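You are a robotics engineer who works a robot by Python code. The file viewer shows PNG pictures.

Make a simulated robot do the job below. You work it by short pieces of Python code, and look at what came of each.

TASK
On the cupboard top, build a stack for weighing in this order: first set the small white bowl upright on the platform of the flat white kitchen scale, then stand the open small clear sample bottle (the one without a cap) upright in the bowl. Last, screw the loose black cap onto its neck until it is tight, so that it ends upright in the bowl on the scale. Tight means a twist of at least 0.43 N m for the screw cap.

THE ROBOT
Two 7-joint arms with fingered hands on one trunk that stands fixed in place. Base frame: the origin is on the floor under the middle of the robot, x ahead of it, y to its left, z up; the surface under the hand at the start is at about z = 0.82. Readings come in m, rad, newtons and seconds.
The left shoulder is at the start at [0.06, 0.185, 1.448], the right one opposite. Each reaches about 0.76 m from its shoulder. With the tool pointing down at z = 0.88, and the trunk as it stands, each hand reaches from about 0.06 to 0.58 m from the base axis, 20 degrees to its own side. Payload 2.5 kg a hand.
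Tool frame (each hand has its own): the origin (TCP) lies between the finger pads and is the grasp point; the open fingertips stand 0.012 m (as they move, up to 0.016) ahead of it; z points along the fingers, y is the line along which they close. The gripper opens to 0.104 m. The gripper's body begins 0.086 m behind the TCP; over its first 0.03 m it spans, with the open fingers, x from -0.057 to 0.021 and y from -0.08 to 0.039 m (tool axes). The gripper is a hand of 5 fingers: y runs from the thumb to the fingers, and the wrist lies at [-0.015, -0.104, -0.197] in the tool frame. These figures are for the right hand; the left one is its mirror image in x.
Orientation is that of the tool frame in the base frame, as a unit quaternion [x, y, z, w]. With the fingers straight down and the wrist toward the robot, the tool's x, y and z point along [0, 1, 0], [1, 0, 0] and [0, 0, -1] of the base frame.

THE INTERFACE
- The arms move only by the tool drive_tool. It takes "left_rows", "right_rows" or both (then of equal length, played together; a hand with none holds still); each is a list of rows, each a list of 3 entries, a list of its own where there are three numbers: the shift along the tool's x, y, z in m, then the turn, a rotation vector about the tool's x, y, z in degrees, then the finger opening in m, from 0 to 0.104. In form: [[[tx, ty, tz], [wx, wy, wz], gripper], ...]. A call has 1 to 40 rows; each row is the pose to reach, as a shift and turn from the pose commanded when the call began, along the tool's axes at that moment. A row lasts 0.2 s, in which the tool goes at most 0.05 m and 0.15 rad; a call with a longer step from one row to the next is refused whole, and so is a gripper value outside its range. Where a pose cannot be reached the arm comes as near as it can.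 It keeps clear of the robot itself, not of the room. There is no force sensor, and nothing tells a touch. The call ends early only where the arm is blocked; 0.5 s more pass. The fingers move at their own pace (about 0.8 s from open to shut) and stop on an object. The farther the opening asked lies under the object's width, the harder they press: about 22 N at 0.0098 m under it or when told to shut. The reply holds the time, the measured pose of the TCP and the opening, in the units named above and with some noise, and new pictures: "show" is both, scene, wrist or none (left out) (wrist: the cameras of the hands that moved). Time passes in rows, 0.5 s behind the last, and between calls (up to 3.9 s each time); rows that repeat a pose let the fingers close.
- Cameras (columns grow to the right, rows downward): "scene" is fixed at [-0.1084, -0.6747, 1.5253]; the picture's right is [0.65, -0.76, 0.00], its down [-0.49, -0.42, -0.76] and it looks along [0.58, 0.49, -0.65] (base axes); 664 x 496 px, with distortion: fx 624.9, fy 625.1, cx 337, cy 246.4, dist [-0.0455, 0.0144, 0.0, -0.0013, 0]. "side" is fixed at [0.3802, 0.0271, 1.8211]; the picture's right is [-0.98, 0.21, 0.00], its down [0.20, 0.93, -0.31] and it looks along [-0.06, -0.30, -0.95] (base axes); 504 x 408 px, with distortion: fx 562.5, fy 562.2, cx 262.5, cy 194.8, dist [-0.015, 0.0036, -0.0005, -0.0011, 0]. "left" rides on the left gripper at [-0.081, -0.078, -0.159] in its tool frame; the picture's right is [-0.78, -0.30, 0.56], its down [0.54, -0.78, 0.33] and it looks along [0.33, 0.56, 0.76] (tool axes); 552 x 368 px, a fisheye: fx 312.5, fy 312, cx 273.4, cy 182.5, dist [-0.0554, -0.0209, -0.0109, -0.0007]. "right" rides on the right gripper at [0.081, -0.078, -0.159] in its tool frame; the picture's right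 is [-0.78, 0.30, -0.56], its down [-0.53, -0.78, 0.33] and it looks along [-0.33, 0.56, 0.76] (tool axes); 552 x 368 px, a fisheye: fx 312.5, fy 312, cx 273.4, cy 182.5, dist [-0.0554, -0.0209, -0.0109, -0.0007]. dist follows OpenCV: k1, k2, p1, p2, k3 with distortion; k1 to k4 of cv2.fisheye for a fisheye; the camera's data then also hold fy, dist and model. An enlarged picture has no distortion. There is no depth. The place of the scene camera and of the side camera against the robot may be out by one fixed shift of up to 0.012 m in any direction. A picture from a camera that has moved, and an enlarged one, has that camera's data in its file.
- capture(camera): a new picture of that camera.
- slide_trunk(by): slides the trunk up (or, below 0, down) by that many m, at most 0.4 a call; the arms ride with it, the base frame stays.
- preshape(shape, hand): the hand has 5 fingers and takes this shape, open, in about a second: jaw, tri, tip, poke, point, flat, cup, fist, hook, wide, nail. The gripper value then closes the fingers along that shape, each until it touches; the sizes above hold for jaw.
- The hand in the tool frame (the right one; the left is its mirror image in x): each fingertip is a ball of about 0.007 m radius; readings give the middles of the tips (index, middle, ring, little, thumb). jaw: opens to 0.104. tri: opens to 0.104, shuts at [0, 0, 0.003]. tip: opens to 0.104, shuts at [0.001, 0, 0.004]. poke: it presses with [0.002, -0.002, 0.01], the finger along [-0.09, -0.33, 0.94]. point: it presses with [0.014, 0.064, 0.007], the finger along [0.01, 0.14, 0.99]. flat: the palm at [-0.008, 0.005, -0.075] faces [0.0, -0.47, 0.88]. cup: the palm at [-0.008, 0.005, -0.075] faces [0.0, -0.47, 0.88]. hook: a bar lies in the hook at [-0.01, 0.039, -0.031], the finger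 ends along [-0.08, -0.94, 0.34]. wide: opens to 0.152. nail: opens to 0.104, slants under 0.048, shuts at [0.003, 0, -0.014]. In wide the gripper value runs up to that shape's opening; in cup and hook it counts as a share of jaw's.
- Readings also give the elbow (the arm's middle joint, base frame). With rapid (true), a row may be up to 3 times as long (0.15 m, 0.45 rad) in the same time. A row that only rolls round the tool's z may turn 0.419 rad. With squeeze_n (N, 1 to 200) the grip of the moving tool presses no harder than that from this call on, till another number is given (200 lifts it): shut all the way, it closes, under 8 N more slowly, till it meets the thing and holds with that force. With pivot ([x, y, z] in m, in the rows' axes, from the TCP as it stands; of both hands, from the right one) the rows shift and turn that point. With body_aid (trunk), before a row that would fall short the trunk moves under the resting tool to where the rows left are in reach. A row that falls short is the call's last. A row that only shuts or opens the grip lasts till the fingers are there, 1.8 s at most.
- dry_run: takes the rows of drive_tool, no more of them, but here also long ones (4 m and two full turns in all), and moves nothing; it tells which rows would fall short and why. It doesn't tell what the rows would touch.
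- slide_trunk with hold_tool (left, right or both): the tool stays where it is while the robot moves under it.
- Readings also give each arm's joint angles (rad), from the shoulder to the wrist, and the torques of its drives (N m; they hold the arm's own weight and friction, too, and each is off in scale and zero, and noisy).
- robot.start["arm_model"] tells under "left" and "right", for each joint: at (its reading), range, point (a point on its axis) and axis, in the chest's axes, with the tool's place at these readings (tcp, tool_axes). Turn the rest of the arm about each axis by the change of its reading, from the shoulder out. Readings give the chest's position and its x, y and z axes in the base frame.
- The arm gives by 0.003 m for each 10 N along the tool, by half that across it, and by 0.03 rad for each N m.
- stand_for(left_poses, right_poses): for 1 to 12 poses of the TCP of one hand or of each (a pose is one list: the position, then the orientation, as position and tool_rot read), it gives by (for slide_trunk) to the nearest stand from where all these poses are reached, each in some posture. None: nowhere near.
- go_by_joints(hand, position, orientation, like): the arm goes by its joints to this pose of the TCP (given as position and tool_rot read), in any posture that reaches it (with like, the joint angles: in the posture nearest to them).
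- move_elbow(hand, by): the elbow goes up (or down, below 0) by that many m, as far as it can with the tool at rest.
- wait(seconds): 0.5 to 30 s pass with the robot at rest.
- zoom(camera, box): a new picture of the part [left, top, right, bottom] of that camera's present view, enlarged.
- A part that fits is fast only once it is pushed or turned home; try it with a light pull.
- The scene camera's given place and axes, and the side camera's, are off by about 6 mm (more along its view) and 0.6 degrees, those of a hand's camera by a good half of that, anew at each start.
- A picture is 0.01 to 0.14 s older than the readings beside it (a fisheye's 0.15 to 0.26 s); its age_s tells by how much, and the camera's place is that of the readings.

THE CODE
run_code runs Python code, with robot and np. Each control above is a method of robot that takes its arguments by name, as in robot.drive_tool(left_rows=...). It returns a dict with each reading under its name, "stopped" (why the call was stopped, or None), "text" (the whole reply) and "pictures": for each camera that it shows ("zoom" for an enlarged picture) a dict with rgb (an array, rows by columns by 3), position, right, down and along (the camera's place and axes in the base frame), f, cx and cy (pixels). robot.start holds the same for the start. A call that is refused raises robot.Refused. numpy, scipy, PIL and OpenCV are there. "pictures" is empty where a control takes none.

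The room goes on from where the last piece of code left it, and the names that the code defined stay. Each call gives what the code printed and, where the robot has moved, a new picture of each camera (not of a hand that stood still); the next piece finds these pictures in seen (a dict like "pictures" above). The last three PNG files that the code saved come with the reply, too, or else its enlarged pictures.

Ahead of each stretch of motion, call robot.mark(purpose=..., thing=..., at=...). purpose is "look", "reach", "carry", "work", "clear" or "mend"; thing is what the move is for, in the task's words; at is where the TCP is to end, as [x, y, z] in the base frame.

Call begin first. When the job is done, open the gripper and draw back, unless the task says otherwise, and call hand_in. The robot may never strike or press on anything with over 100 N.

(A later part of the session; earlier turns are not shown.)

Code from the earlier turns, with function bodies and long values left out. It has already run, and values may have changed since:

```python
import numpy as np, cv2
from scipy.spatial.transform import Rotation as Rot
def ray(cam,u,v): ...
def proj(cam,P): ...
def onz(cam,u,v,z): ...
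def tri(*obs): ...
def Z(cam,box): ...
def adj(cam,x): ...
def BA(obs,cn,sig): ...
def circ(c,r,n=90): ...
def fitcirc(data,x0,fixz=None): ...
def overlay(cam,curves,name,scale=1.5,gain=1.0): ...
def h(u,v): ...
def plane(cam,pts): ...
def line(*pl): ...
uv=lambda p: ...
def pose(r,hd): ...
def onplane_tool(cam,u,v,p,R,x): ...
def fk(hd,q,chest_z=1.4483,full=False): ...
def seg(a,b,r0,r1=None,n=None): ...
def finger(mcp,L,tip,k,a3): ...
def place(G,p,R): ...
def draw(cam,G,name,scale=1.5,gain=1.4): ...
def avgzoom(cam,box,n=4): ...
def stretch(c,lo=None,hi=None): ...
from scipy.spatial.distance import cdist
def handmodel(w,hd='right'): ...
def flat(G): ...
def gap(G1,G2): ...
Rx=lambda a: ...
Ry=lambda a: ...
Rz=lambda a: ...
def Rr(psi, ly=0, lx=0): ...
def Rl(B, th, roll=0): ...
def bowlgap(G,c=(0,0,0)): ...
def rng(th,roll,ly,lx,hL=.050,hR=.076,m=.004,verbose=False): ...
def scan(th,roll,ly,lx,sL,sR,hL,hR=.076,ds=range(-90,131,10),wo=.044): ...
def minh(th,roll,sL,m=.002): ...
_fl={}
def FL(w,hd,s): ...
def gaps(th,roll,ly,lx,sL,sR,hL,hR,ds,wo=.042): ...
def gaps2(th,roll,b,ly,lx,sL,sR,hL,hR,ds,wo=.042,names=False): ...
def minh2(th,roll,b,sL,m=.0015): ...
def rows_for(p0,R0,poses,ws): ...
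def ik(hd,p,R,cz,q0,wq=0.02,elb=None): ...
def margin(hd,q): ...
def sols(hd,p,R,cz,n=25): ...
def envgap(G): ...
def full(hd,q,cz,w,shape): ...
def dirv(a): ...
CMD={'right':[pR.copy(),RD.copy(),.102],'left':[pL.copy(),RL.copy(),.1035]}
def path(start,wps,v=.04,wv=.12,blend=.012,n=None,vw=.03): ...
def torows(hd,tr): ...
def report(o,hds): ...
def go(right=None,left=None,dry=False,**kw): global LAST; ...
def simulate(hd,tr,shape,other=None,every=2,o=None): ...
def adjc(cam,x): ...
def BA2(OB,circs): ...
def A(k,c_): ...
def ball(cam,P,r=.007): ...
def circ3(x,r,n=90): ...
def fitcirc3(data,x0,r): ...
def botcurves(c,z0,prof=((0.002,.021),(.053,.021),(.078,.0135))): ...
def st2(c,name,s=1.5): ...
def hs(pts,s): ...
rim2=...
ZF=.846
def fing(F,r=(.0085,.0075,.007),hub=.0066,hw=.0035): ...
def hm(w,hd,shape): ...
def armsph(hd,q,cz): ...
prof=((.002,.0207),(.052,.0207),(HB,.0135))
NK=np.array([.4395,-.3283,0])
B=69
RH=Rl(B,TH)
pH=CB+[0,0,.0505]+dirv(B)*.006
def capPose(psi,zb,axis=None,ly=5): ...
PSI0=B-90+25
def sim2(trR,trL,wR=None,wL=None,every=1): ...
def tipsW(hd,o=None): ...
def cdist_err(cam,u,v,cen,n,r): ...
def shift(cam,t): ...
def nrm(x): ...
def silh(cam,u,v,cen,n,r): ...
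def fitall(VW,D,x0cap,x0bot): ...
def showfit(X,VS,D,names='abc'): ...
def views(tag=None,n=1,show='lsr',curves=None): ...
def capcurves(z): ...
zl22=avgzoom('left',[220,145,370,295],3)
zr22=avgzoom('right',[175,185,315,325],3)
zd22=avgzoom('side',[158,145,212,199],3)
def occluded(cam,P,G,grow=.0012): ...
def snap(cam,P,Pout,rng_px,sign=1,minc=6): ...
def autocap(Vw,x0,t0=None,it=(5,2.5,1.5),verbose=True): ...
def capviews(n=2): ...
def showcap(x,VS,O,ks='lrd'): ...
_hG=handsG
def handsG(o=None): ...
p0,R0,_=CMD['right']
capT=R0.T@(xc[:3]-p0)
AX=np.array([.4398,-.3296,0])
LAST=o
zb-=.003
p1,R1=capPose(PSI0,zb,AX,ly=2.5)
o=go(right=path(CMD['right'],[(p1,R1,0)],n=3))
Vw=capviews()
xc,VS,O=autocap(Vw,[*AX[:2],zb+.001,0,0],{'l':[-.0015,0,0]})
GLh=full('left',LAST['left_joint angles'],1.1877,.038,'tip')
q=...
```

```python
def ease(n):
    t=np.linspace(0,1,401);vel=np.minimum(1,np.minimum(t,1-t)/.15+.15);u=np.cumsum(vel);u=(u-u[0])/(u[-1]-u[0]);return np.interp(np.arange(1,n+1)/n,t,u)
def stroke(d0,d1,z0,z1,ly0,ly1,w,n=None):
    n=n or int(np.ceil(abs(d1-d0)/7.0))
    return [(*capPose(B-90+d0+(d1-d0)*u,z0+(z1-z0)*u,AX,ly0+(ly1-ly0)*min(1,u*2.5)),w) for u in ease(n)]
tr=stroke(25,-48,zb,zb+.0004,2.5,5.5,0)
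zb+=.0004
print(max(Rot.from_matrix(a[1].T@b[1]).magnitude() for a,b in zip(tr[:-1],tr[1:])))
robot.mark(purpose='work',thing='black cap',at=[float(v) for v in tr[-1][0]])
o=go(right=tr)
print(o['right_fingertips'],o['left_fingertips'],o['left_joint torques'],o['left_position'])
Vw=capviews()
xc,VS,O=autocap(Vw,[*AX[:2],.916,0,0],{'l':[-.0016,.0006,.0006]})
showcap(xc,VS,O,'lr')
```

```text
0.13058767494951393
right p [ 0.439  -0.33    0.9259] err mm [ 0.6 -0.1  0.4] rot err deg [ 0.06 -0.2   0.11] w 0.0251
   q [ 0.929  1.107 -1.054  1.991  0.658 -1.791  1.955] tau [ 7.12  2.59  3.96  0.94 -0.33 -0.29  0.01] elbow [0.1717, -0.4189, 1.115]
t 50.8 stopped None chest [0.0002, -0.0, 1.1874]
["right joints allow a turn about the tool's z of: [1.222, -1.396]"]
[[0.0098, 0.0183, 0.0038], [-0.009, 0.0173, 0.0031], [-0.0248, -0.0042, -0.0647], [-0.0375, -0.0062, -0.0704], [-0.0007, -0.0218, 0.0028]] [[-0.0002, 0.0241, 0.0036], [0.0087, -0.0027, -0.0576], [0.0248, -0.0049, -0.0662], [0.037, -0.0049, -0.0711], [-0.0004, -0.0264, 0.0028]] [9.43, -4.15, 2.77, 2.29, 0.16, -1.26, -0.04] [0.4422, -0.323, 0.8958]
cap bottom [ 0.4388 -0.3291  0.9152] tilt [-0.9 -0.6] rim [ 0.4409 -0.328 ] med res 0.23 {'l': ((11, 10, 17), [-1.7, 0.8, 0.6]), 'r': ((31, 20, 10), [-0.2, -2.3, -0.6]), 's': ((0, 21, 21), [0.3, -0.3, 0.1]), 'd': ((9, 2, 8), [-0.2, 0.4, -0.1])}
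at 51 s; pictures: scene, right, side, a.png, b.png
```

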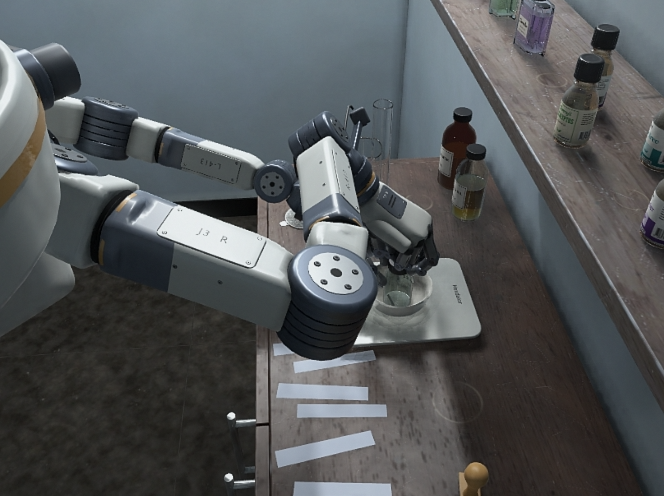

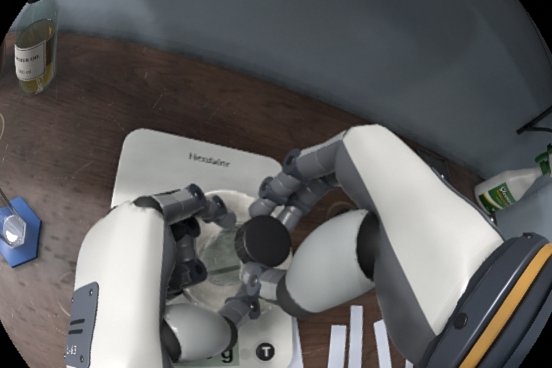

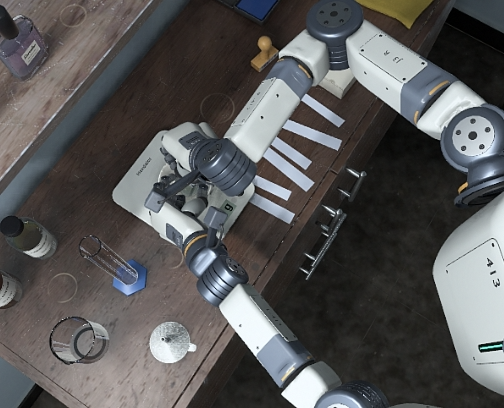

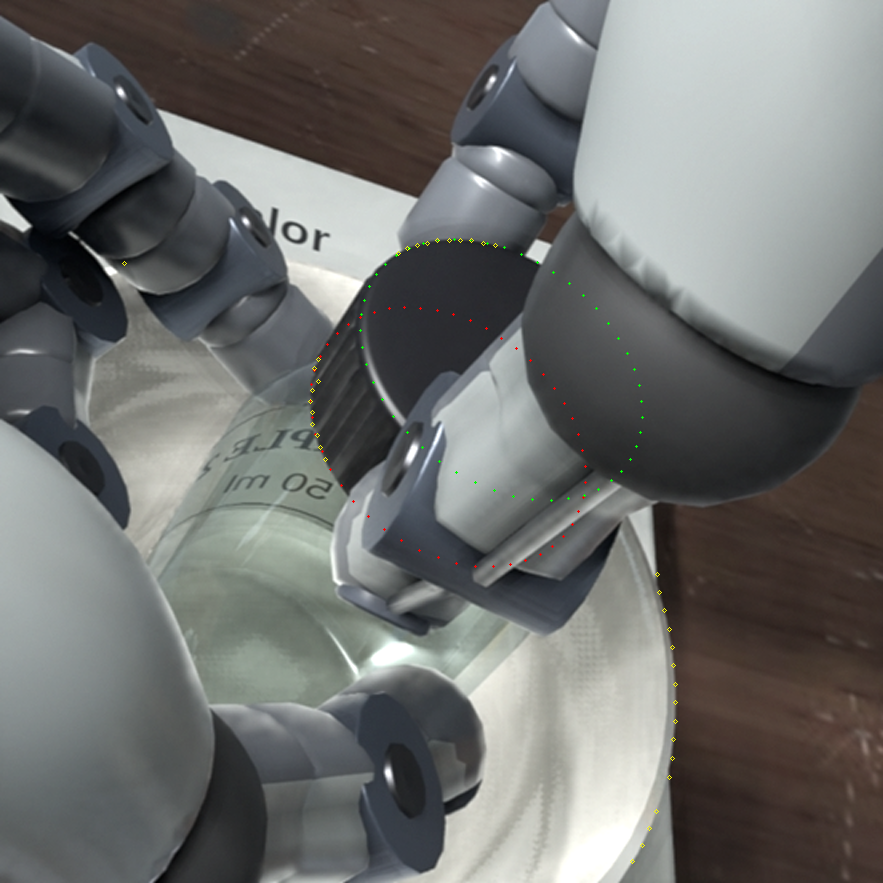

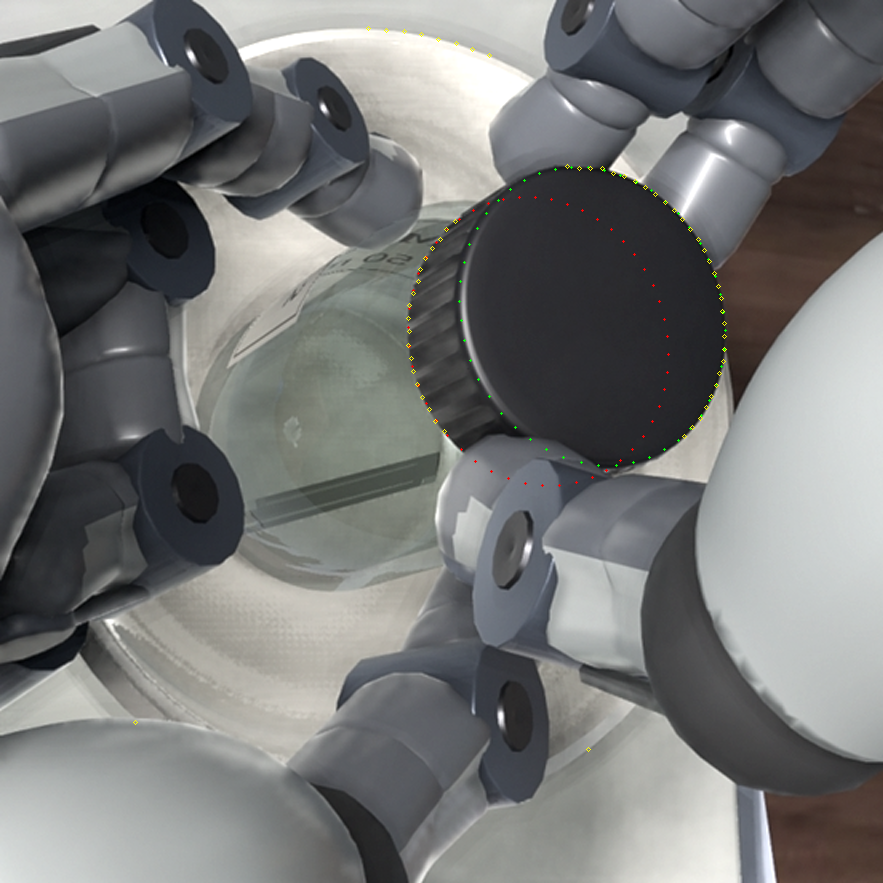

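```python
AX=np.array([.4396,-.3294,0])
capT=np.array([0.0,-.0002,.012])
DA,DB=28,-48;LY=5.5
LOG=[]
def cycle(zc0,dz=-.001,dB=DB,dfrom=DB):
    p0,R0,_=CMD['right']
    back=stroke(dfrom,DA,zb,zc0,LY,LY,.041,n=11 if dfrom<-30 else None)
    fw=stroke(DA,dB,zc0,zc0+dz,LY,LY,0.0)
    return [(p0,R0,.041)]+back+[(back[-1][0],back[-1][1],0.0)]+fw
def hold(n):return [(CMD['left'][0],CMD['left'][1],0.0)]*n
def after(show='lr'):
    global xc,Vw
    o=LAST;print(o['right_fingertips'][:2],o['right_fingertips'][4],o['left_fingertips'][0],o['left_fingertips'][4],'Ltau',o['left_joint torques'])
    Vw=capviews()
    xc,VS,O=autocap(Vw,[*xc[:2],xc[2]-.0005,0,0],{'l':[-.0016,.0006,.0006]})
    showcap(xc,VS,O,show);LOG.append((o,xc.copy(),Vw))
LOG.append((LAST,xc.copy(),Vw))
tr=cycle(.9148)
print(len(tr),max(Rot.from_matrix(a[1].T@b[1]).magnitude() for a,b in zip(tr[:-1],tr[1:])))
print([round(1e3*gap(place(hm(.041,'right','tri'),p,R),GLh)[0]) for p,R,w in tr[:12]])
robot.mark(purpose='work',thing='black cap',at=[float(v) for v in tr[-1][0]])
o=go(right=tr,left=hold(len(tr)),squeeze_n=200);zb=.9138
after()
```

```text
24 0.13524338671890634
[5, 5, 4, 4, 5, 6, 5, 5, 4, 5, 4, 4]
right p [ 0.4395 -0.3302  0.9243] err mm [ 0.9 -0.2 -1.4] rot err deg [-0.13 -0.35 -0.13] w 0.0213
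   q [ 0.935  1.107 -1.065  1.99   0.658 -1.789  1.96 ] tau [ 7.75  2.62  4.63  1.76 -0.58  0.21 -0.01] elbow [0.175, -0.4175, 1.113]
left p [ 0.4418 -0.3222  0.8962] err mm [ 0.1  0.5 -0.3] rot err deg [ 0.01  0.05 -0.09] w 0.0332
   q [ 1.019 -0.265 -1.506  0.787 -1.642  0.241 -2.426] tau [ 9.29 -4.63  2.36  2.78  0.1  -1.02 -0.03] elbow [0.2793, 0.096, 1.0557]
t 57.8 stopped None chest [0.0003, -0.0001, 1.1872]
["left joints allow a turn about the tool's z of: [0.0, 0.0]", "right joints allow a turn about the tool's z of: [1.222, -1.396]"]
[[0.0098, 0.0168, 0.004], [-0.0087, 0.0165, 0.0048]] [-0.0007, -0.0218, 0.0028] [0.0001, 0.0227, 0.0038] [-0.0004, -0.0264, 0.0028] Ltau [9.29, -4.63, 2.36, 2.78, 0.1, -1.02, -0.03]
cap bottom [ 0.4387 -0.3291  0.9141] tilt [-1.7  1.2] rim [ 0.4407 -0.328 ] med res 0.3 {'l': ((10, 8, 16), [-1.1, 0.4, -0.4]), 'r': ((32, 16, 11), [-0.4, -1.7, -0.4]), 's': ((0, 19, 23), [0.3, -0.3, 0.1]), 'd': ((10, 2, 8), [-0.2, 0.4, -0.1])}
at 58 s; pictures: scene, right, side, a.png, b.png
```

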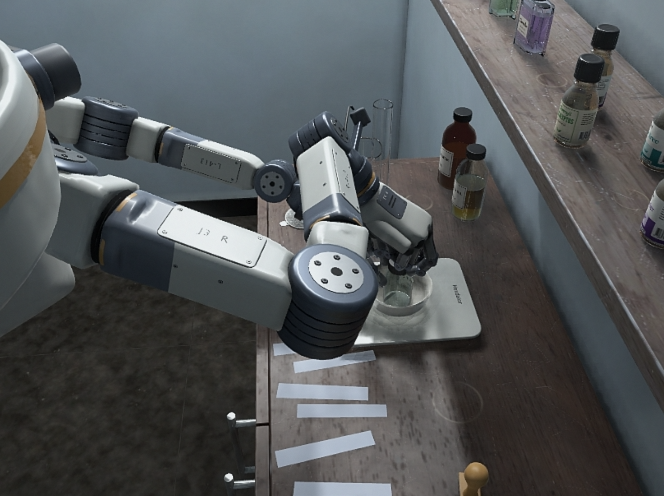

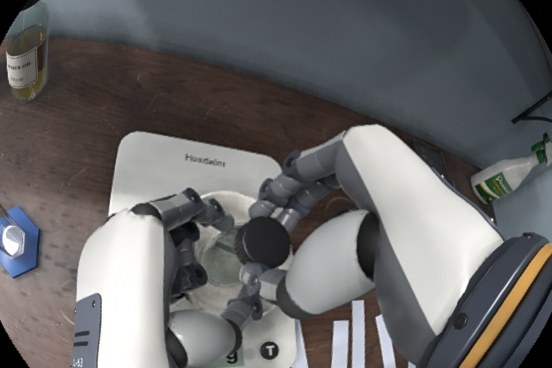

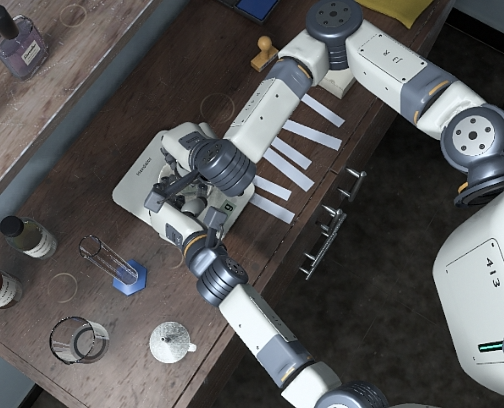

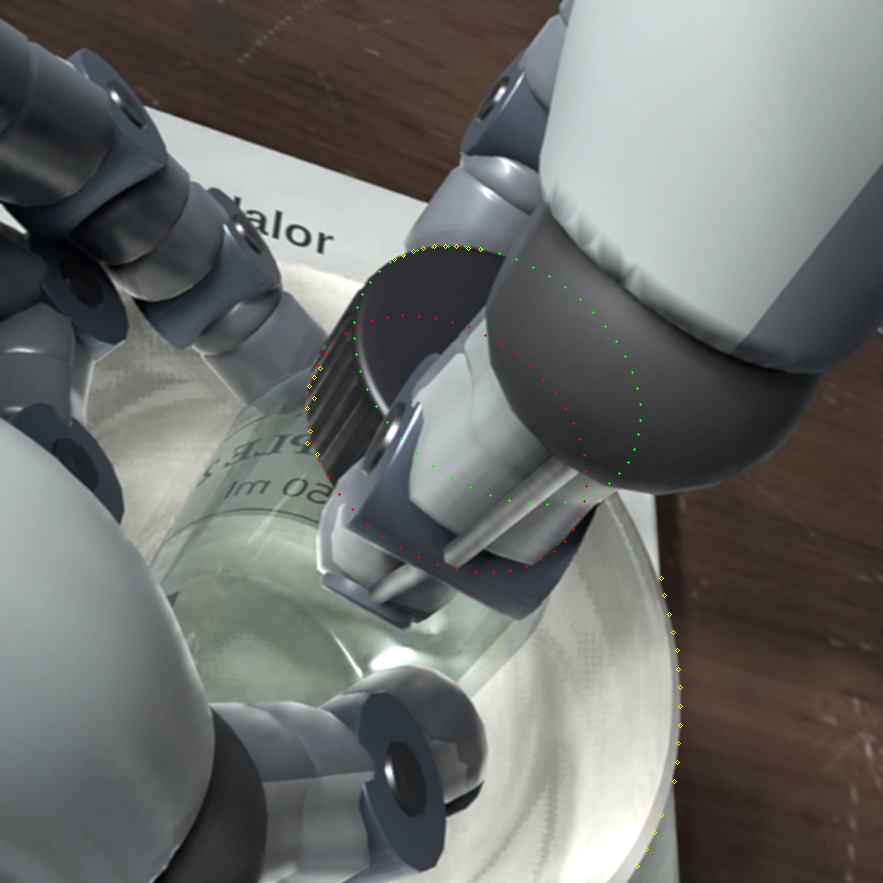

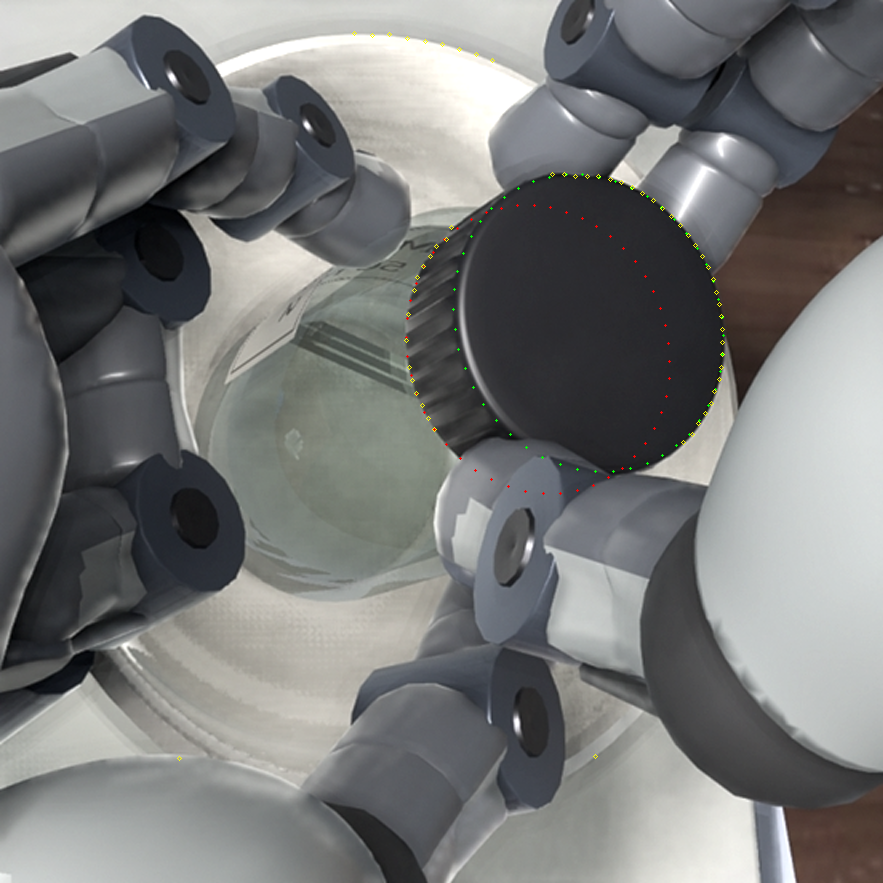

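```python
AX=np.array([.4394,-.3293,0])
tr=cycle(.9139,dz=-.0012)
robot.mark(purpose='work',thing='black cap',at=[float(v) for v in tr[-1][0]])
o=go(right=tr);zb=.9127
after()
```

```text
right p [ 0.439  -0.3299  0.923 ] err mm [ 0.6 -0.  -1.6] rot err deg [-0.31 -0.04 -0.13] w 0.0203
   q [ 0.901  1.096 -1.033  1.984  0.637 -1.798  1.951] tau [ 8.36  1.74  4.18  2.   -0.23  0.04  0.03] elbow [0.1749, -0.416, 1.1126]
t 65.0 stopped None chest [0.0001, -0.0006, 1.1911]
["right joints allow a turn about the tool's z of: [1.222, -1.396]"]
[[0.0079, 0.0162, 0.0046], [-0.0093, 0.0162, 0.004]] [-0.0002, -0.0231, 0.0029] [0.0008, 0.0229, 0.0032] [-0.0004, -0.0264, 0.0028] Ltau [9.23, -4.49, 2.55, 2.78, 0.11, -1.28, 0.03]
cap bottom [ 0.4378 -0.3285  0.9138] tilt [-1.5  0.8] rim [ 0.4409 -0.3279] med res 0.29 {'l': ((10, 8, 16), [-0.9, 0.8, 0.1]), 'r': ((31, 16, 11), [-0.5, -1.7, 0.4]), 's': ((0, 18, 23), [0.4, -0.3, 0.1]), 'd': ((10, 2, 8), [-0.2, 0.4, -0.1])}
at 65 s; pictures: scene, side, a.png, b.png
```

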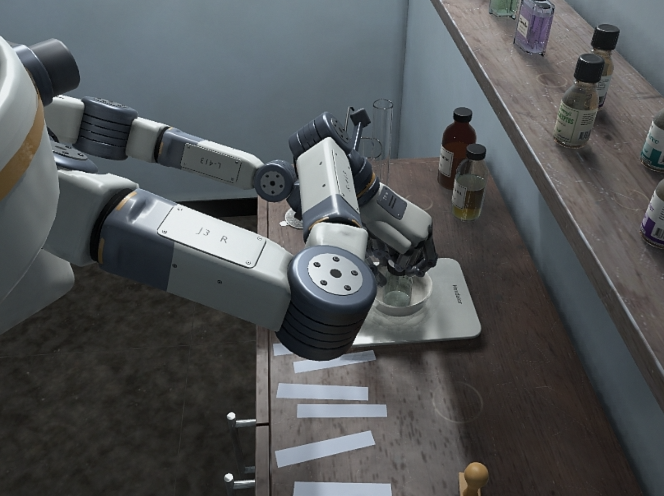

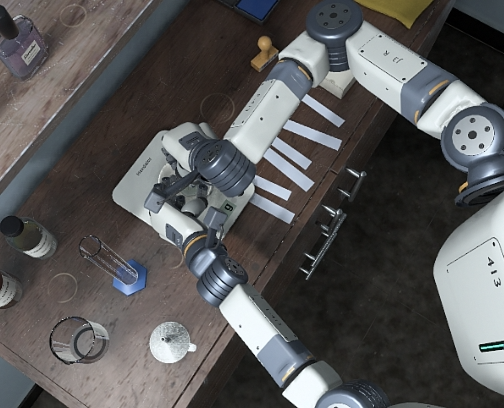

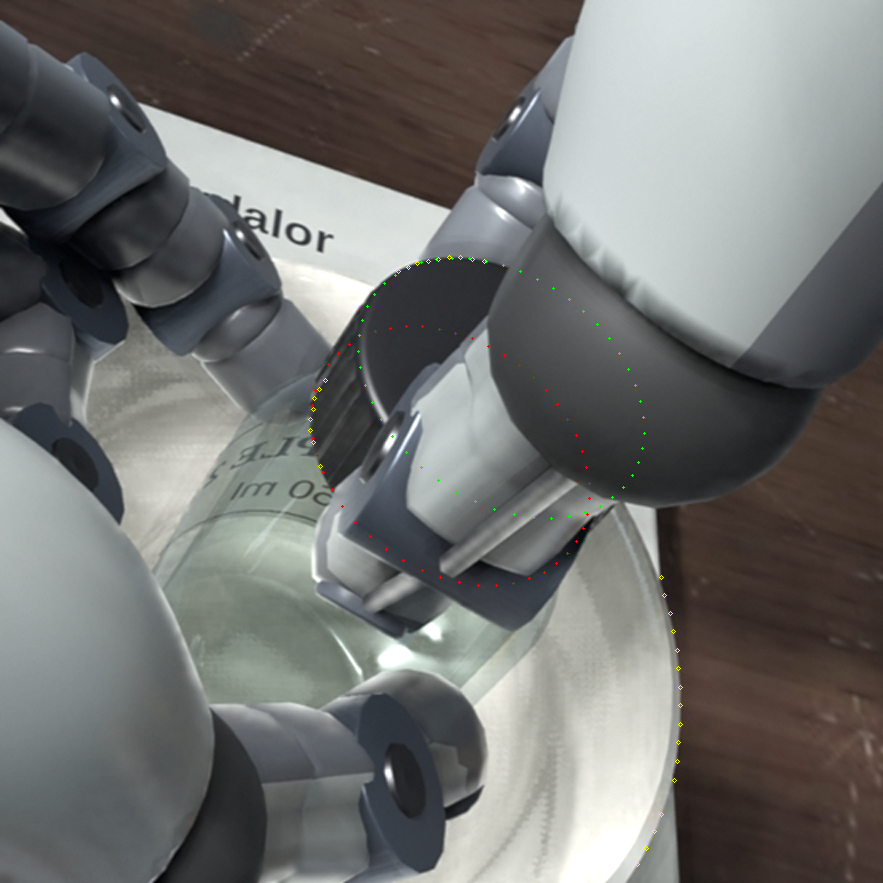

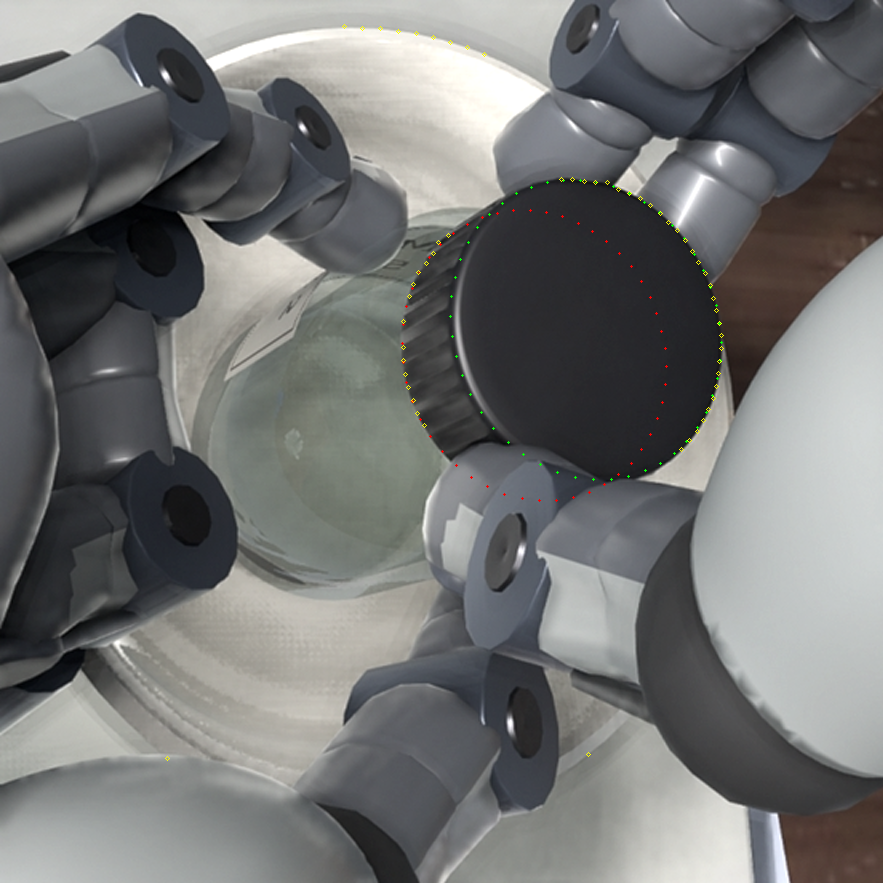

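```python
AX=np.array([.4396,-.3294,0]);capT=np.array([0.0,-.0016,.012])
tr=cycle(.9134,dz=-.0016)
robot.mark(purpose='work',thing='black cap',at=[float(v) for v in tr[-1][0]])
o=go(right=tr);zb=.9118
after()
```

```text
right p [ 0.4396 -0.3338  0.9249] err mm [ 0.5 -2.5  1.2] rot err deg [-0.71 -0.34 -0.4 ] w 0.0223
   q [ 0.908  1.107 -1.042  1.981  0.635 -1.789  1.95 ] tau [ 7.16 -1.18  3.46  3.2   0.85  1.    0.15] elbow [0.176, -0.4185, 1.1145]
t 72.1 stopped None chest [-0.0001, -0.0004, 1.1906]
["right joints allow a turn about the tool's z of: [1.222, -1.396]"]
[[0.008, 0.0145, 0.0042], [-0.0114, 0.0161, 0.0032]] [-0.0022, -0.0238, 0.0029] [-0.0012, 0.0177, 0.0037] [0.0024, -0.02, 0.0014] Ltau [8.57, -8.52, 2.55, 3.67, 0.41, -1.18, 0.07]
cap bottom [ 0.4374 -0.3327  0.914 ] tilt [-5.8  3. ] rim [ 0.4407 -0.3297] med res 0.45 {'l': ((13, 4, 6), [1.8, -5.4, -4.7]), 'r': ((32, 15, 15), [-0.7, -0.7, -2.4]), 's': ((0, 23, 10), [-0.1, -0.2, -0.2]), 'd': ((10, 0, 6), [0.1, 0.7, -0.1])}
at 72 s; pictures: scene, right, left, side, a.png, b.png
```

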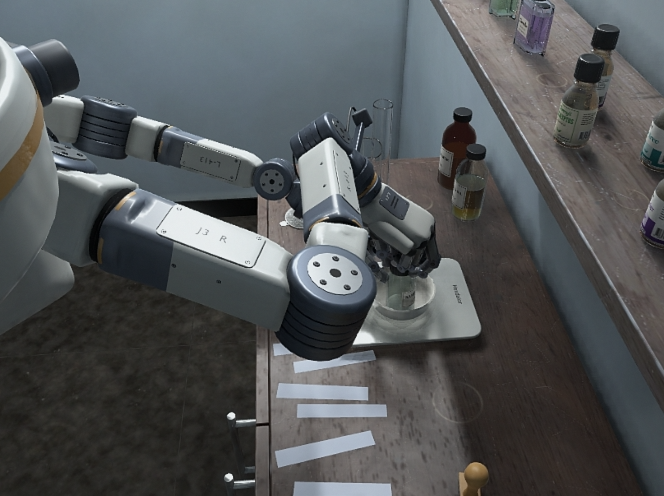

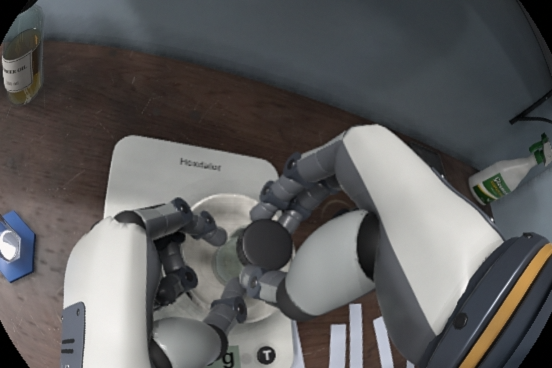

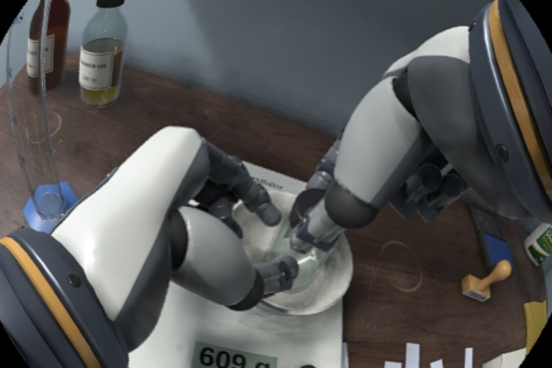

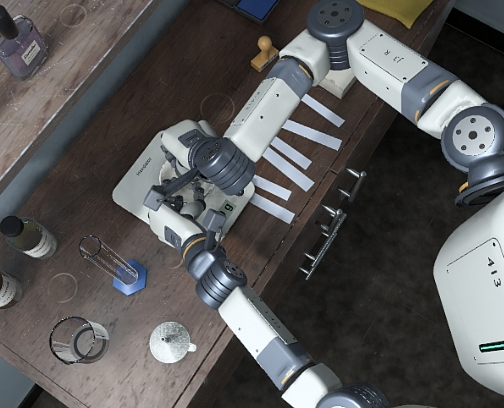

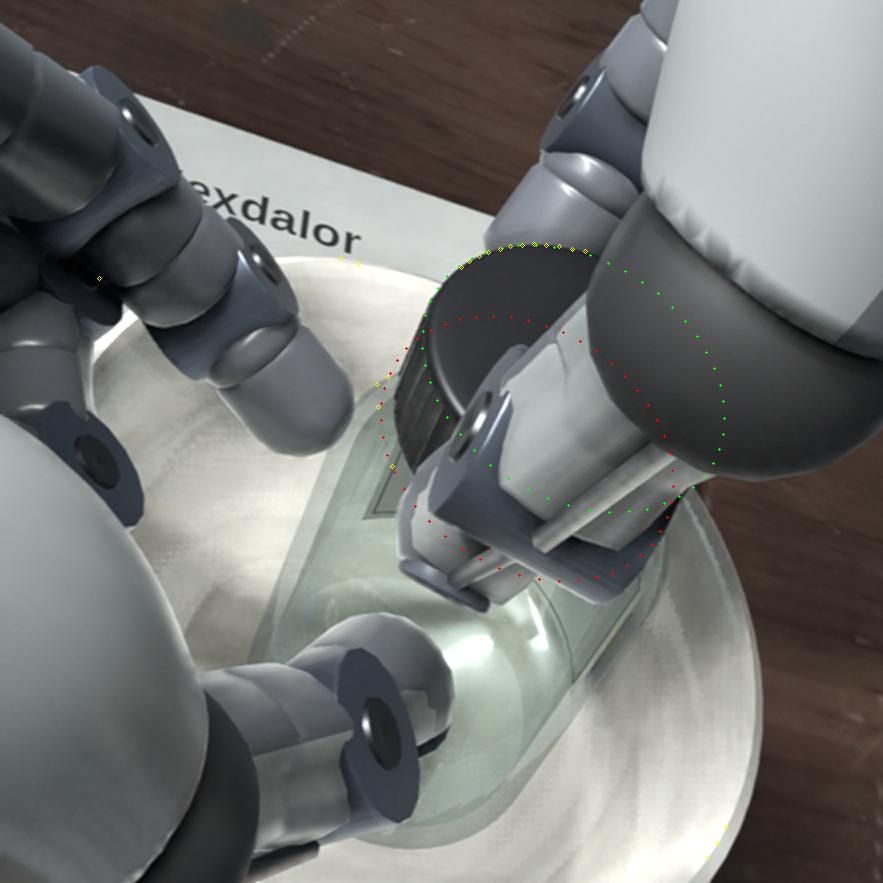

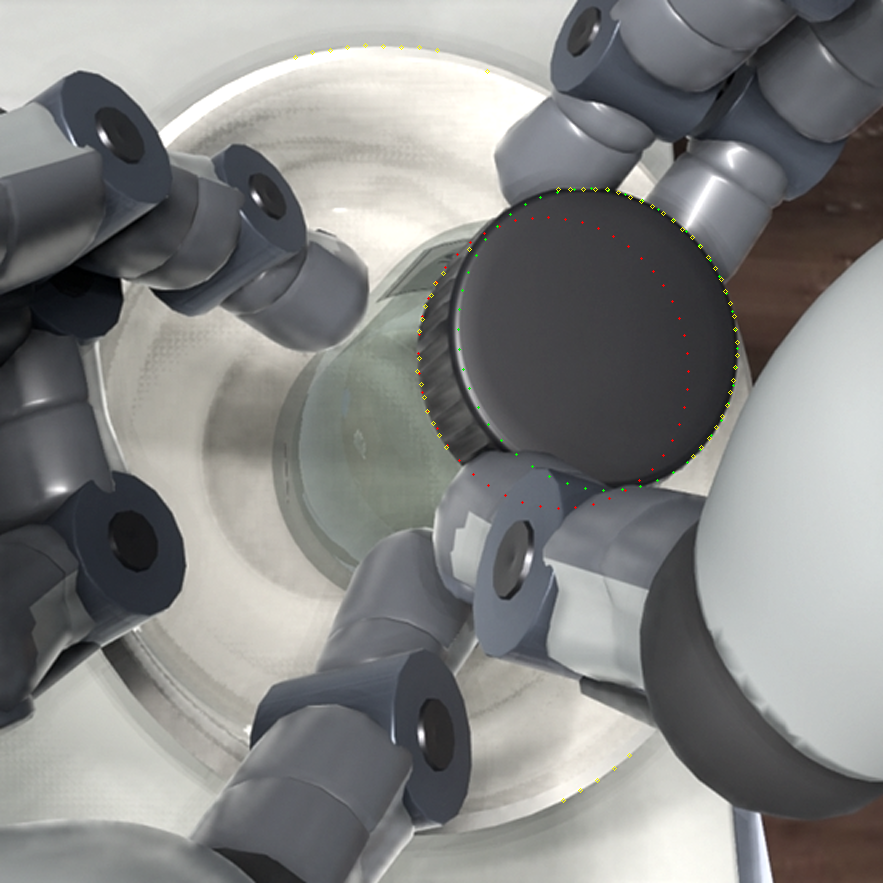

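```python
zA=avgzoom('scene',[355,235,455,330],2);zB=avgzoom('left',[200,140,400,340],2);zC=avgzoom('right',[150,160,330,340],2)
cv_=botcurves(NK,ZF,prof)+[circ(rim2,rim2[3])]
overlay(stretch(A('scene',zA),0,200),cv_,'a.png',1.7);overlay(stretch(A('left',zB),0,220),cv_,'b.png',1.8);overlay(stretch(A('right',zC),0,220),cv_,'c.png',1.8)
report(LAST,CMD)
def wrench(hd,o,tau0,at):
    p,R,pts,ax=fk(hd,o[hd+'_joint angles'],o['chest position'][2],True)
    J=np.hstack([np.cross(ax,at-pts),ax]);sg=np.array([.6,.6,.4,.4,.15,.15,.04])
    Jw=J/sg[:,None];w=np.linalg.lstsq(Jw,(np.array(o[hd+'_joint torques'])-tau0)/sg,rcond=None)[0]
    return w,np.sqrt(np.diag(np.linalg.inv(Jw.T@Jw)))
tR0=np.mean([l[0]['right_joint torques'] for l in LOG[1:3]],0);tL0=np.mean([l[0]['left_joint torques'] for l in LOG[:3]],0)
print('right exerts',wrench('right',LAST,tR0,np.array([.44,-.331,.92])));print('left exerts',wrench('left',LAST,tL0,np.array([.44,-.331,.895])))
```

```text
right p [ 0.4396 -0.3338  0.9249] err mm [ 0.5 -2.5  1.2] rot err deg [-0.71 -0.34 -0.4 ] w 0.0223
   q [ 0.908  1.107 -1.042  1.981  0.635 -1.789  1.95 ] tau [ 7.16 -1.18  3.46  3.2   0.85  1.    0.15] elbow [0.176, -0.4185, 1.1145]
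left p [ 0.4457 -0.3182  0.8955] err mm [ 4.   4.5 -1. ] rot err deg [ 0.18 -0.02 -0.16] w 0.0303
   q [ 1.014 -0.26  -1.496  0.782 -1.62   0.248 -2.464] tau [ 8.57 -8.52  2.55  3.67  0.41 -1.18  0.07] elbow [0.2809, 0.0954, 1.0577]
t 72.1 stopped None chest [-0.0001, -0.0004, 1.1906]
right exerts (array([ 1.5111,  7.1785, -3.0555, -0.1371,  0.3041, -0.3899]), array([2.6718, 1.8069, 1.2745, 0.4208, 0.5444, 0.3311]))
left exerts (array([  7.5616, -14.957 ,  -5.5313,  -0.3472,   0.7678,  -1.8425]), array([5.0373, 4.4205, 3.0141, 0.7002, 0.4712, 1.3316]))
at 72 s; pictures: a.png, b.png, c.png
```

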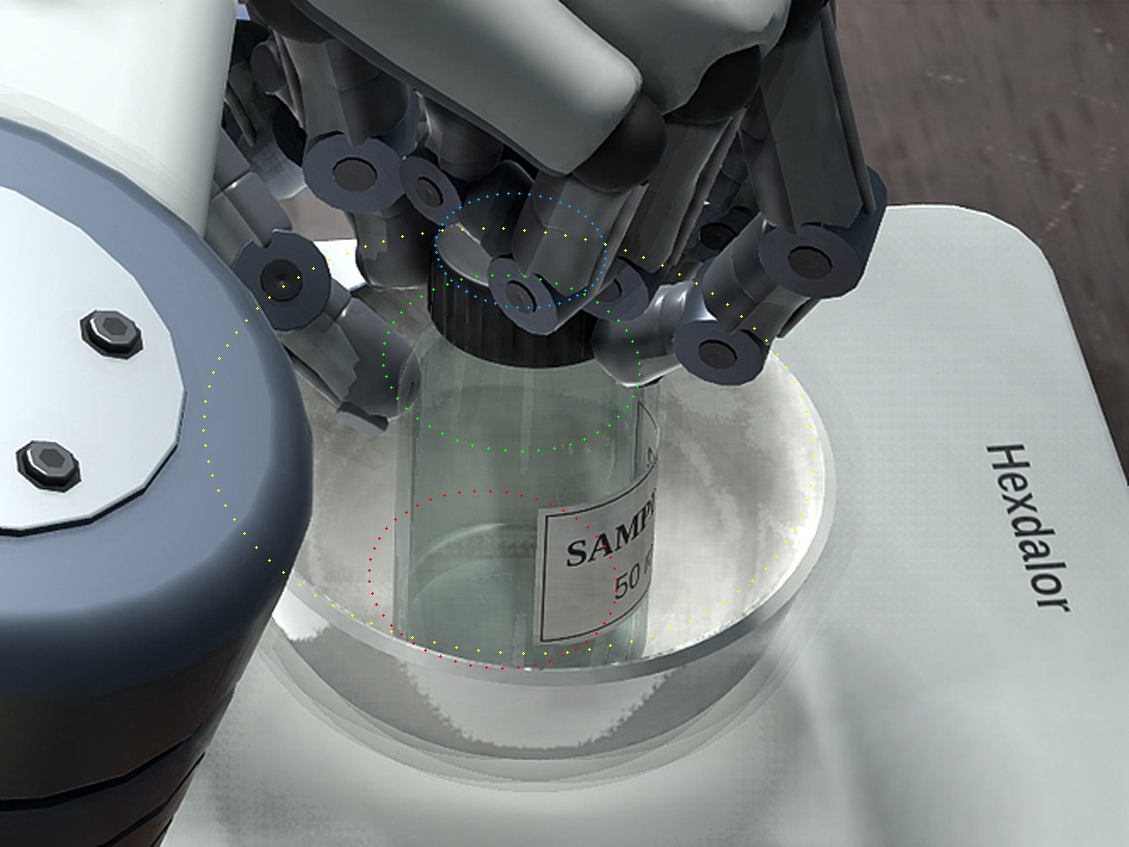

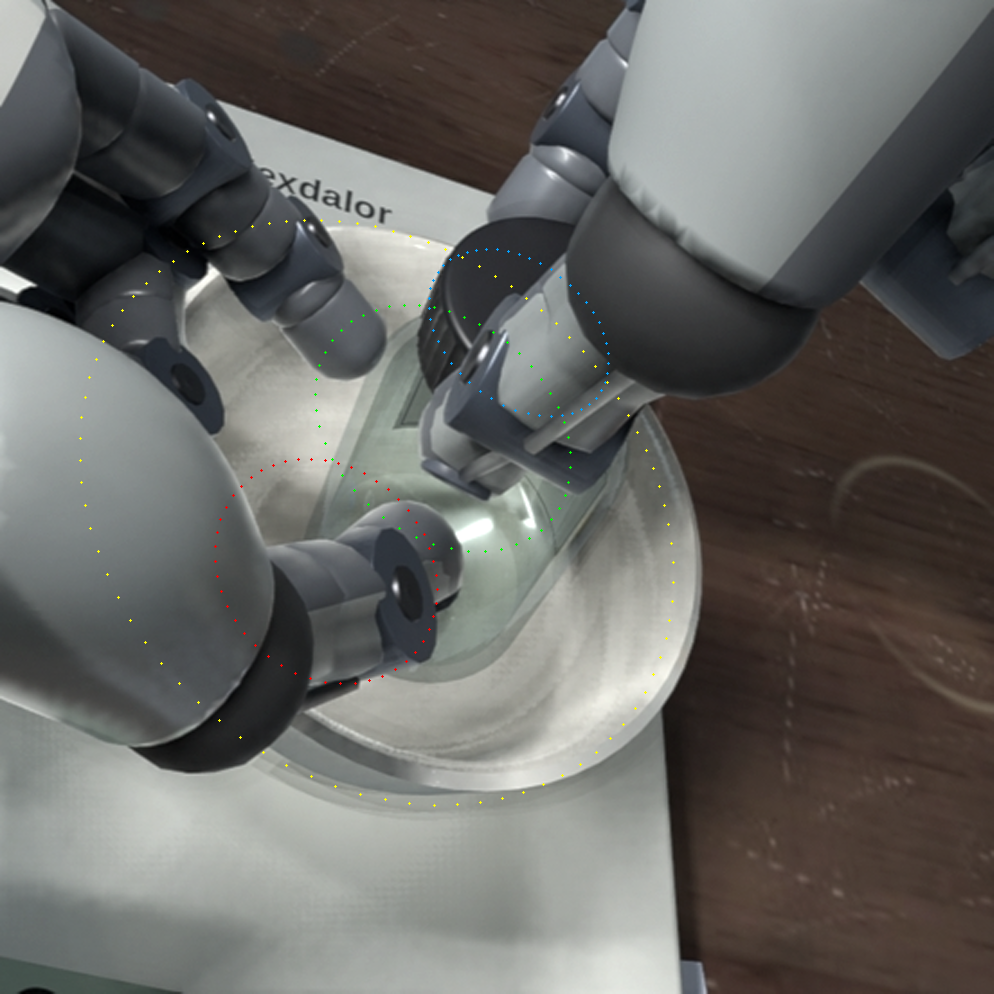

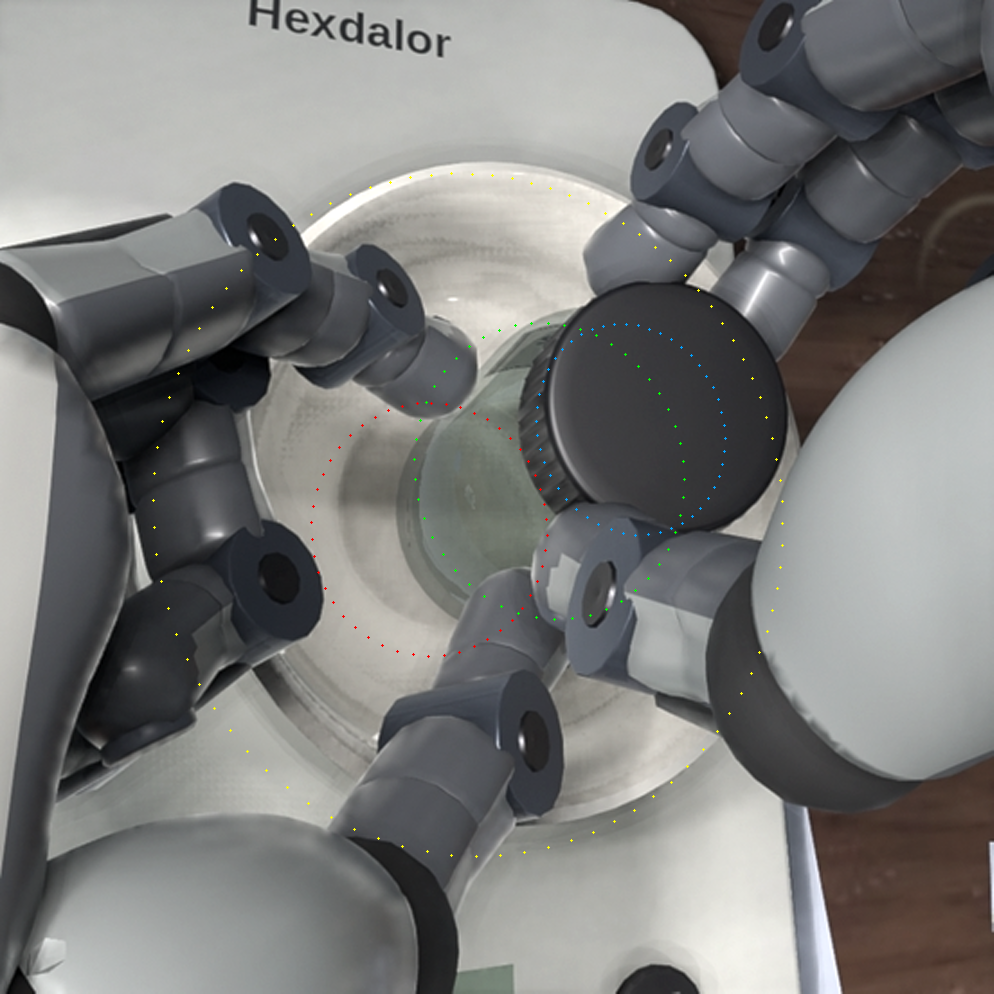

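```python
cl=shift(A('left',zl22),np.array([-.0012,-.0005,-.0002]));cr_=shift(A('right',zr22),np.array([.0016,-.0005,-.0002]));cd_=A('side',zd22)
pL0=np.array([.4426,-.3232,.8957])
for nm,ob in {'midDIP':[(cl,101,584),(cr_,360,97),(cd_,441,781)],'midPIP':[(cl,102,348),(cr_,584,45),(cd_,228,696)],'idxPIP':[(cl,163,123),(cd_,93,598)],'thumbIP':[(cl,510,967),(cr_,239,556),(cd_,782,623)]}.items():
    P_,e=tri(*[(c_,*h(u,v)) for c_,u,v in ob]);print(nm,RH.T@(P_-pL0),e)
y=.0176+.0072
print(np.array(finger([.012,.021,-.079],[.048,.026,.0165],np.array([.0005,y,.004]),1.0,.1)),[0,-.056+(.06-y)*.62,-.02])
_fl.clear()
def gaps3(th,roll,b,ly,hL,hR,ds,wR):
    a,na=FL(.035,'left','tip');A_=a[:,:3]@Rl(0,th,roll).T+[b,0,hL];bb,nb=FL(wR,'right','tri');rs=a[:,3:4]+bb[:,3][None];out=[]
    for d in ds:
        R=Rr(-90+d,ly,0);p=np.array([0,0,hR])-R@np.array([0,-.002,.0035]);out.append((cdist(A_,bb[:,:3]@R.T+p)-rs).min())
    return np.array(out)*1000
ds=np.arange(-60,41,10)
print('                      ',' '.join('%4d'%d for d in ds))
for th in(34,37,40,43):
  for b in(.001,-.002,-.0045):
    hL=minh2(th,0,b,'tip',.001)
    for ly in(6,12,17):
        print('%2d %7.4f %.3f %2d    '%(th,b,hL,ly),' '.join('%4.0f'%v for v in gaps3(th,0,b,ly,hL,.0745,ds,.025)),' |',' '.join('%3.0f'%v for v in gaps3(th,0,b,ly,hL,.0745,ds[5:9],.039)))
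```

```text
midDIP [ 0.001  -0.0027 -0.041 ] [0.0001, 0.0, 0.0002]
midPIP [ 0.0021  0.0241 -0.0307] [0.0002, 0.0001, 0.0003]
idxPIP [-0.0122  0.0379 -0.0341] [0.0003, 0.0003]
thumbIP [-0.0097 -0.0359 -0.0183] [0.0003, 0.0001, 0.0003]
[[ 0.012   0.021  -0.079 ]
 [ 0.0082  0.0395 -0.0347]
 [ 0.0043  0.0348 -0.0091]
 [ 0.0005  0.0248  0.004 ]] [0, -0.034176000000000005, -0.02]
                        -60  -50  -40  -30  -20  -10    0   10   20   30   40
34  0.0010 0.049  6       -5    4    8    6    5    2    3    1    0   -1   -4  |   1  -1  -1  -3
34  0.0010 0.049 12       -1   10    9    7    6    5    5    3    1   -1   -4  |   2   0  -1  -2
34  0.0010 0.049 17        6   10    9    8    6    6    5    4    2   -1   -5  |   3   1  -0  -1
34 -0.0020 0.052  6       -9    0    5    3    2   -1   -1   -2   -3   -4   -7  |  -2  -4  -5  -7
34 -0.0020 0.052 12       -5    8    6    4    3    2    1   -1   -2   -5   -8  |  -2  -3  -4  -6
34 -0.0020 0.052 17        2    8    6    4    4    3    2    0   -1   -5   -8  |  -1  -3  -3  -4
34 -0.0045 0.054  6      -12   -3    3    1    1   -3   -3   -4   -5   -7   -9  |  -5  -6  -7 -10
34 -0.0045 0.054 12       -8    6    4    2    2    1   -2   -3   -4   -8  -10  |  -4  -5  -6  -9
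34 -0.0045 0.054 17       -0    6    4    3    2    1   -0   -2   -4   -8  -11  |  -4  -4  -6  -7
37  0.0010 0.047  6      -13   -5    7    7    6   -1   -1    1   -1   -2   -5  |  -1  -1  -2  -4
37  0.0010 0.047 12      -10    4    9    8    7    6    4    2    0   -2   -5  |   2   0  -1  -3
37  0.0010 0.047 17       -3   11    9    8    8    6    6    3    1   -2   -6  |   3   1  -0  -2
37 -0.0020 0.049  6      -17   -9    3    5    4   -2   -4   -2   -4   -5   -8  |  -2  -4  -5  -8
37 -0.0020 0.049 12      -14    1    7    6    5    3    1   -1   -3   -5   -8  |  -1  -2  -4  -6
37 -0.0020 0.049 17       -6    9    8    6    5    4    2    0   -2   -5   -8  |   0  -2  -3  -5
37 -0.0045 0.051  6      -19  -12    0    3    2   -2   -7   -5   -6   -7   -9  |  -4  -7  -7 -10
37 -0.0045 0.051 12      -17   -2    5    4    2    1   -1   -3   -5   -7  -10  |  -3  -4  -6  -9
37 -0.0045 0.051 17       -9    7    6    5    3    2   -0   -2   -4   -7  -11  |  -2  -4  -6  -8
40  0.0010 0.044  6      -20  -13   -2    9    8   -1   -7    0   -2   -2   -5  |  -1  -7  -2  -5
40  0.0010 0.044 12      -19   -5   10    9    8    2    5    2   -0   -2   -6  |   2   1  -1  -3
40  0.0010 0.044 17      -12    5   10    9    9    7    6    3    1   -2   -6  |   4   2  -1  -2
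40 -0.0020 0.045  6      -23  -17   -5    8    6   -3   -8   -3   -4   -5   -7  |  -3  -8  -4  -8
40 -0.0020 0.045 12      -22   -8    7    8    6    0    2   -1   -3   -5   -8  |   0  -1  -3  -6
40 -0.0020 0.045 17      -15    2   10    8    7    5    3    1   -2   -5   -8  |   1  -1  -2  -5
40 -0.0045 0.048  6      -26  -20   -9    5    3   -5  -10   -6   -7   -8  -10  |  -5 -10  -7 -11
40 -0.0045 0.048 12      -26  -11    4    5    4   -2   -1   -4   -6   -8  -10  |  -2  -4  -6  -9
40 -0.0045 0.048 17      -17   -1    8    6    4    3    0   -3   -5   -8  -10  |  -2  -3  -5  -8
43  0.0010 0.042  6      -26  -22  -11    2    8   -2   -6   -2   -3   -4   -5  |  -2  -6  -2  -6
43  0.0010 0.042 12      -28  -14    1   10    7    0    1    1   -2   -3   -6  |   0   0  -1  -4
43  0.0010 0.042 17      -20   -4   11   10    7    5    5    2   -1   -3   -7  |   4   1  -1  -3
43 -0.0020 0.042  6      -27  -24  -14   -1    6   -1   -4   -3   -6   -5   -7  |  -1  -4  -4  -9
43 -0.0020 0.042 12      -30  -17   -2    9    7    1   -0   -1   -4   -5   -8  |   1  -2  -4  -7
43 -0.0020 0.042 17      -23   -7    9   10    7    4    4    0   -3   -5   -8  |   2  -1  -3  -6
43 -0.0045 0.044  6      -29  -27  -17   -4    4   -1   -5   -6   -8   -8  -10  |  -2  -5  -7 -12
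43 -0.0045 0.044 12      -34  -20   -5    7    5    0   -3   -4   -7   -8  -11  |  -1  -4  -6 -10
43 -0.0045 0.044 17      -25   -9    7    7    5    1    1   -3   -6   -8  -11  |  -0  -3  -5  -8
at 72 s; pictures: none, as the robot has not moved
```

```python
p0,R0,_=CMD['right']
pR1,RR1=capPose(B-90-44,zb+.004,AX,2.0)
robot.mark(purpose='mend',thing='sample bottle (rolled out of the holding pinch)',at=[float(v) for v in pR1])
trR=[(p0,R0,0.0)]+path(CMD['right'],[(pR1,RR1,0.0)],n=4)
pLb=pH-RH[:,2]*.006
trL=[(pH,RH,.045)]+path((pH,RH,.05),[(pLb,RH,.062)],n=4)
o=go(right=trR,left=trL);zb+=.004
o=robot.wait(seconds=.5);LAST=o;report(o,CMD)
zA=avgzoom('scene',[355,235,455,330],2);zB=avgzoom('left',[200,140,400,340],2);zC=avgzoom('right',[150,160,330,340],2)
overlay(stretch(A('scene',zA),0,200),cv_,'a.png',1.7);overlay(stretch(A('left',zB),0,220),cv_,'b.png',2);overlay(stretch(A('right',zC),0,220),cv_,'c.png',2)
```

```text
right p [ 0.4407 -0.3302  0.9265] err mm [ 0.8  0.8 -1.3] rot err deg [-0.22  0.07 -0.04] w 0.021
   q [ 0.939  1.084 -1.051  1.958  0.66  -1.801  1.841] tau [ 7.49  2.93  4.55  1.03 -0.85 -0.07  0.  ] elbow [0.1802, -0.4142, 1.1166]
left p [ 0.4442 -0.3187  0.8978] err mm [ 0.7 -0.8 -1.9] rot err deg [-0.07 -0.01 -0.04] w 0.0613
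   q [ 1.023 -0.248 -1.51   0.806 -1.648  0.241 -2.416] tau [ 9.59 -4.    2.55  2.44  0.13 -1.03 -0.11] elbow [0.2819, 0.0988, 1.0576]
t 74.2 stopped None chest [-0.0003, 0.0005, 1.1894]
["left joints allow a turn about the tool's z of: [0.0, 0.0]", "right joints allow a turn about the tool's z of: [1.396, -4.189]"]
right p [ 0.4406 -0.3305  0.9261] err mm [ 0.7  0.5 -1.7] rot err deg [-0.22  0.07 -0.04] w 0.021
   q [ 0.937  1.084 -1.051  1.957  0.658 -1.801  1.843] tau [ 8.1   3.38  4.53  1.51 -0.75 -0.15  0.03] elbow [0.1802, -0.4142, 1.1166]
left p [ 0.4442 -0.3188  0.8978] err mm [ 0.7 -0.9 -1.9] rot err deg [ 0.01  0.05 -0.09] w 0.0613
   q [ 1.023 -0.25  -1.51   0.806 -1.648  0.241 -2.416] tau [ 9.32 -4.3   2.63  2.56  0.11 -1.04 -0.07] elbow [0.2819, 0.0988, 1.0576]
t 74.8 stopped None chest [-0.0003, 0.0005, 1.1894]
at 75 s; pictures: scene, right, left, side, a.png, b.png, c.png
```

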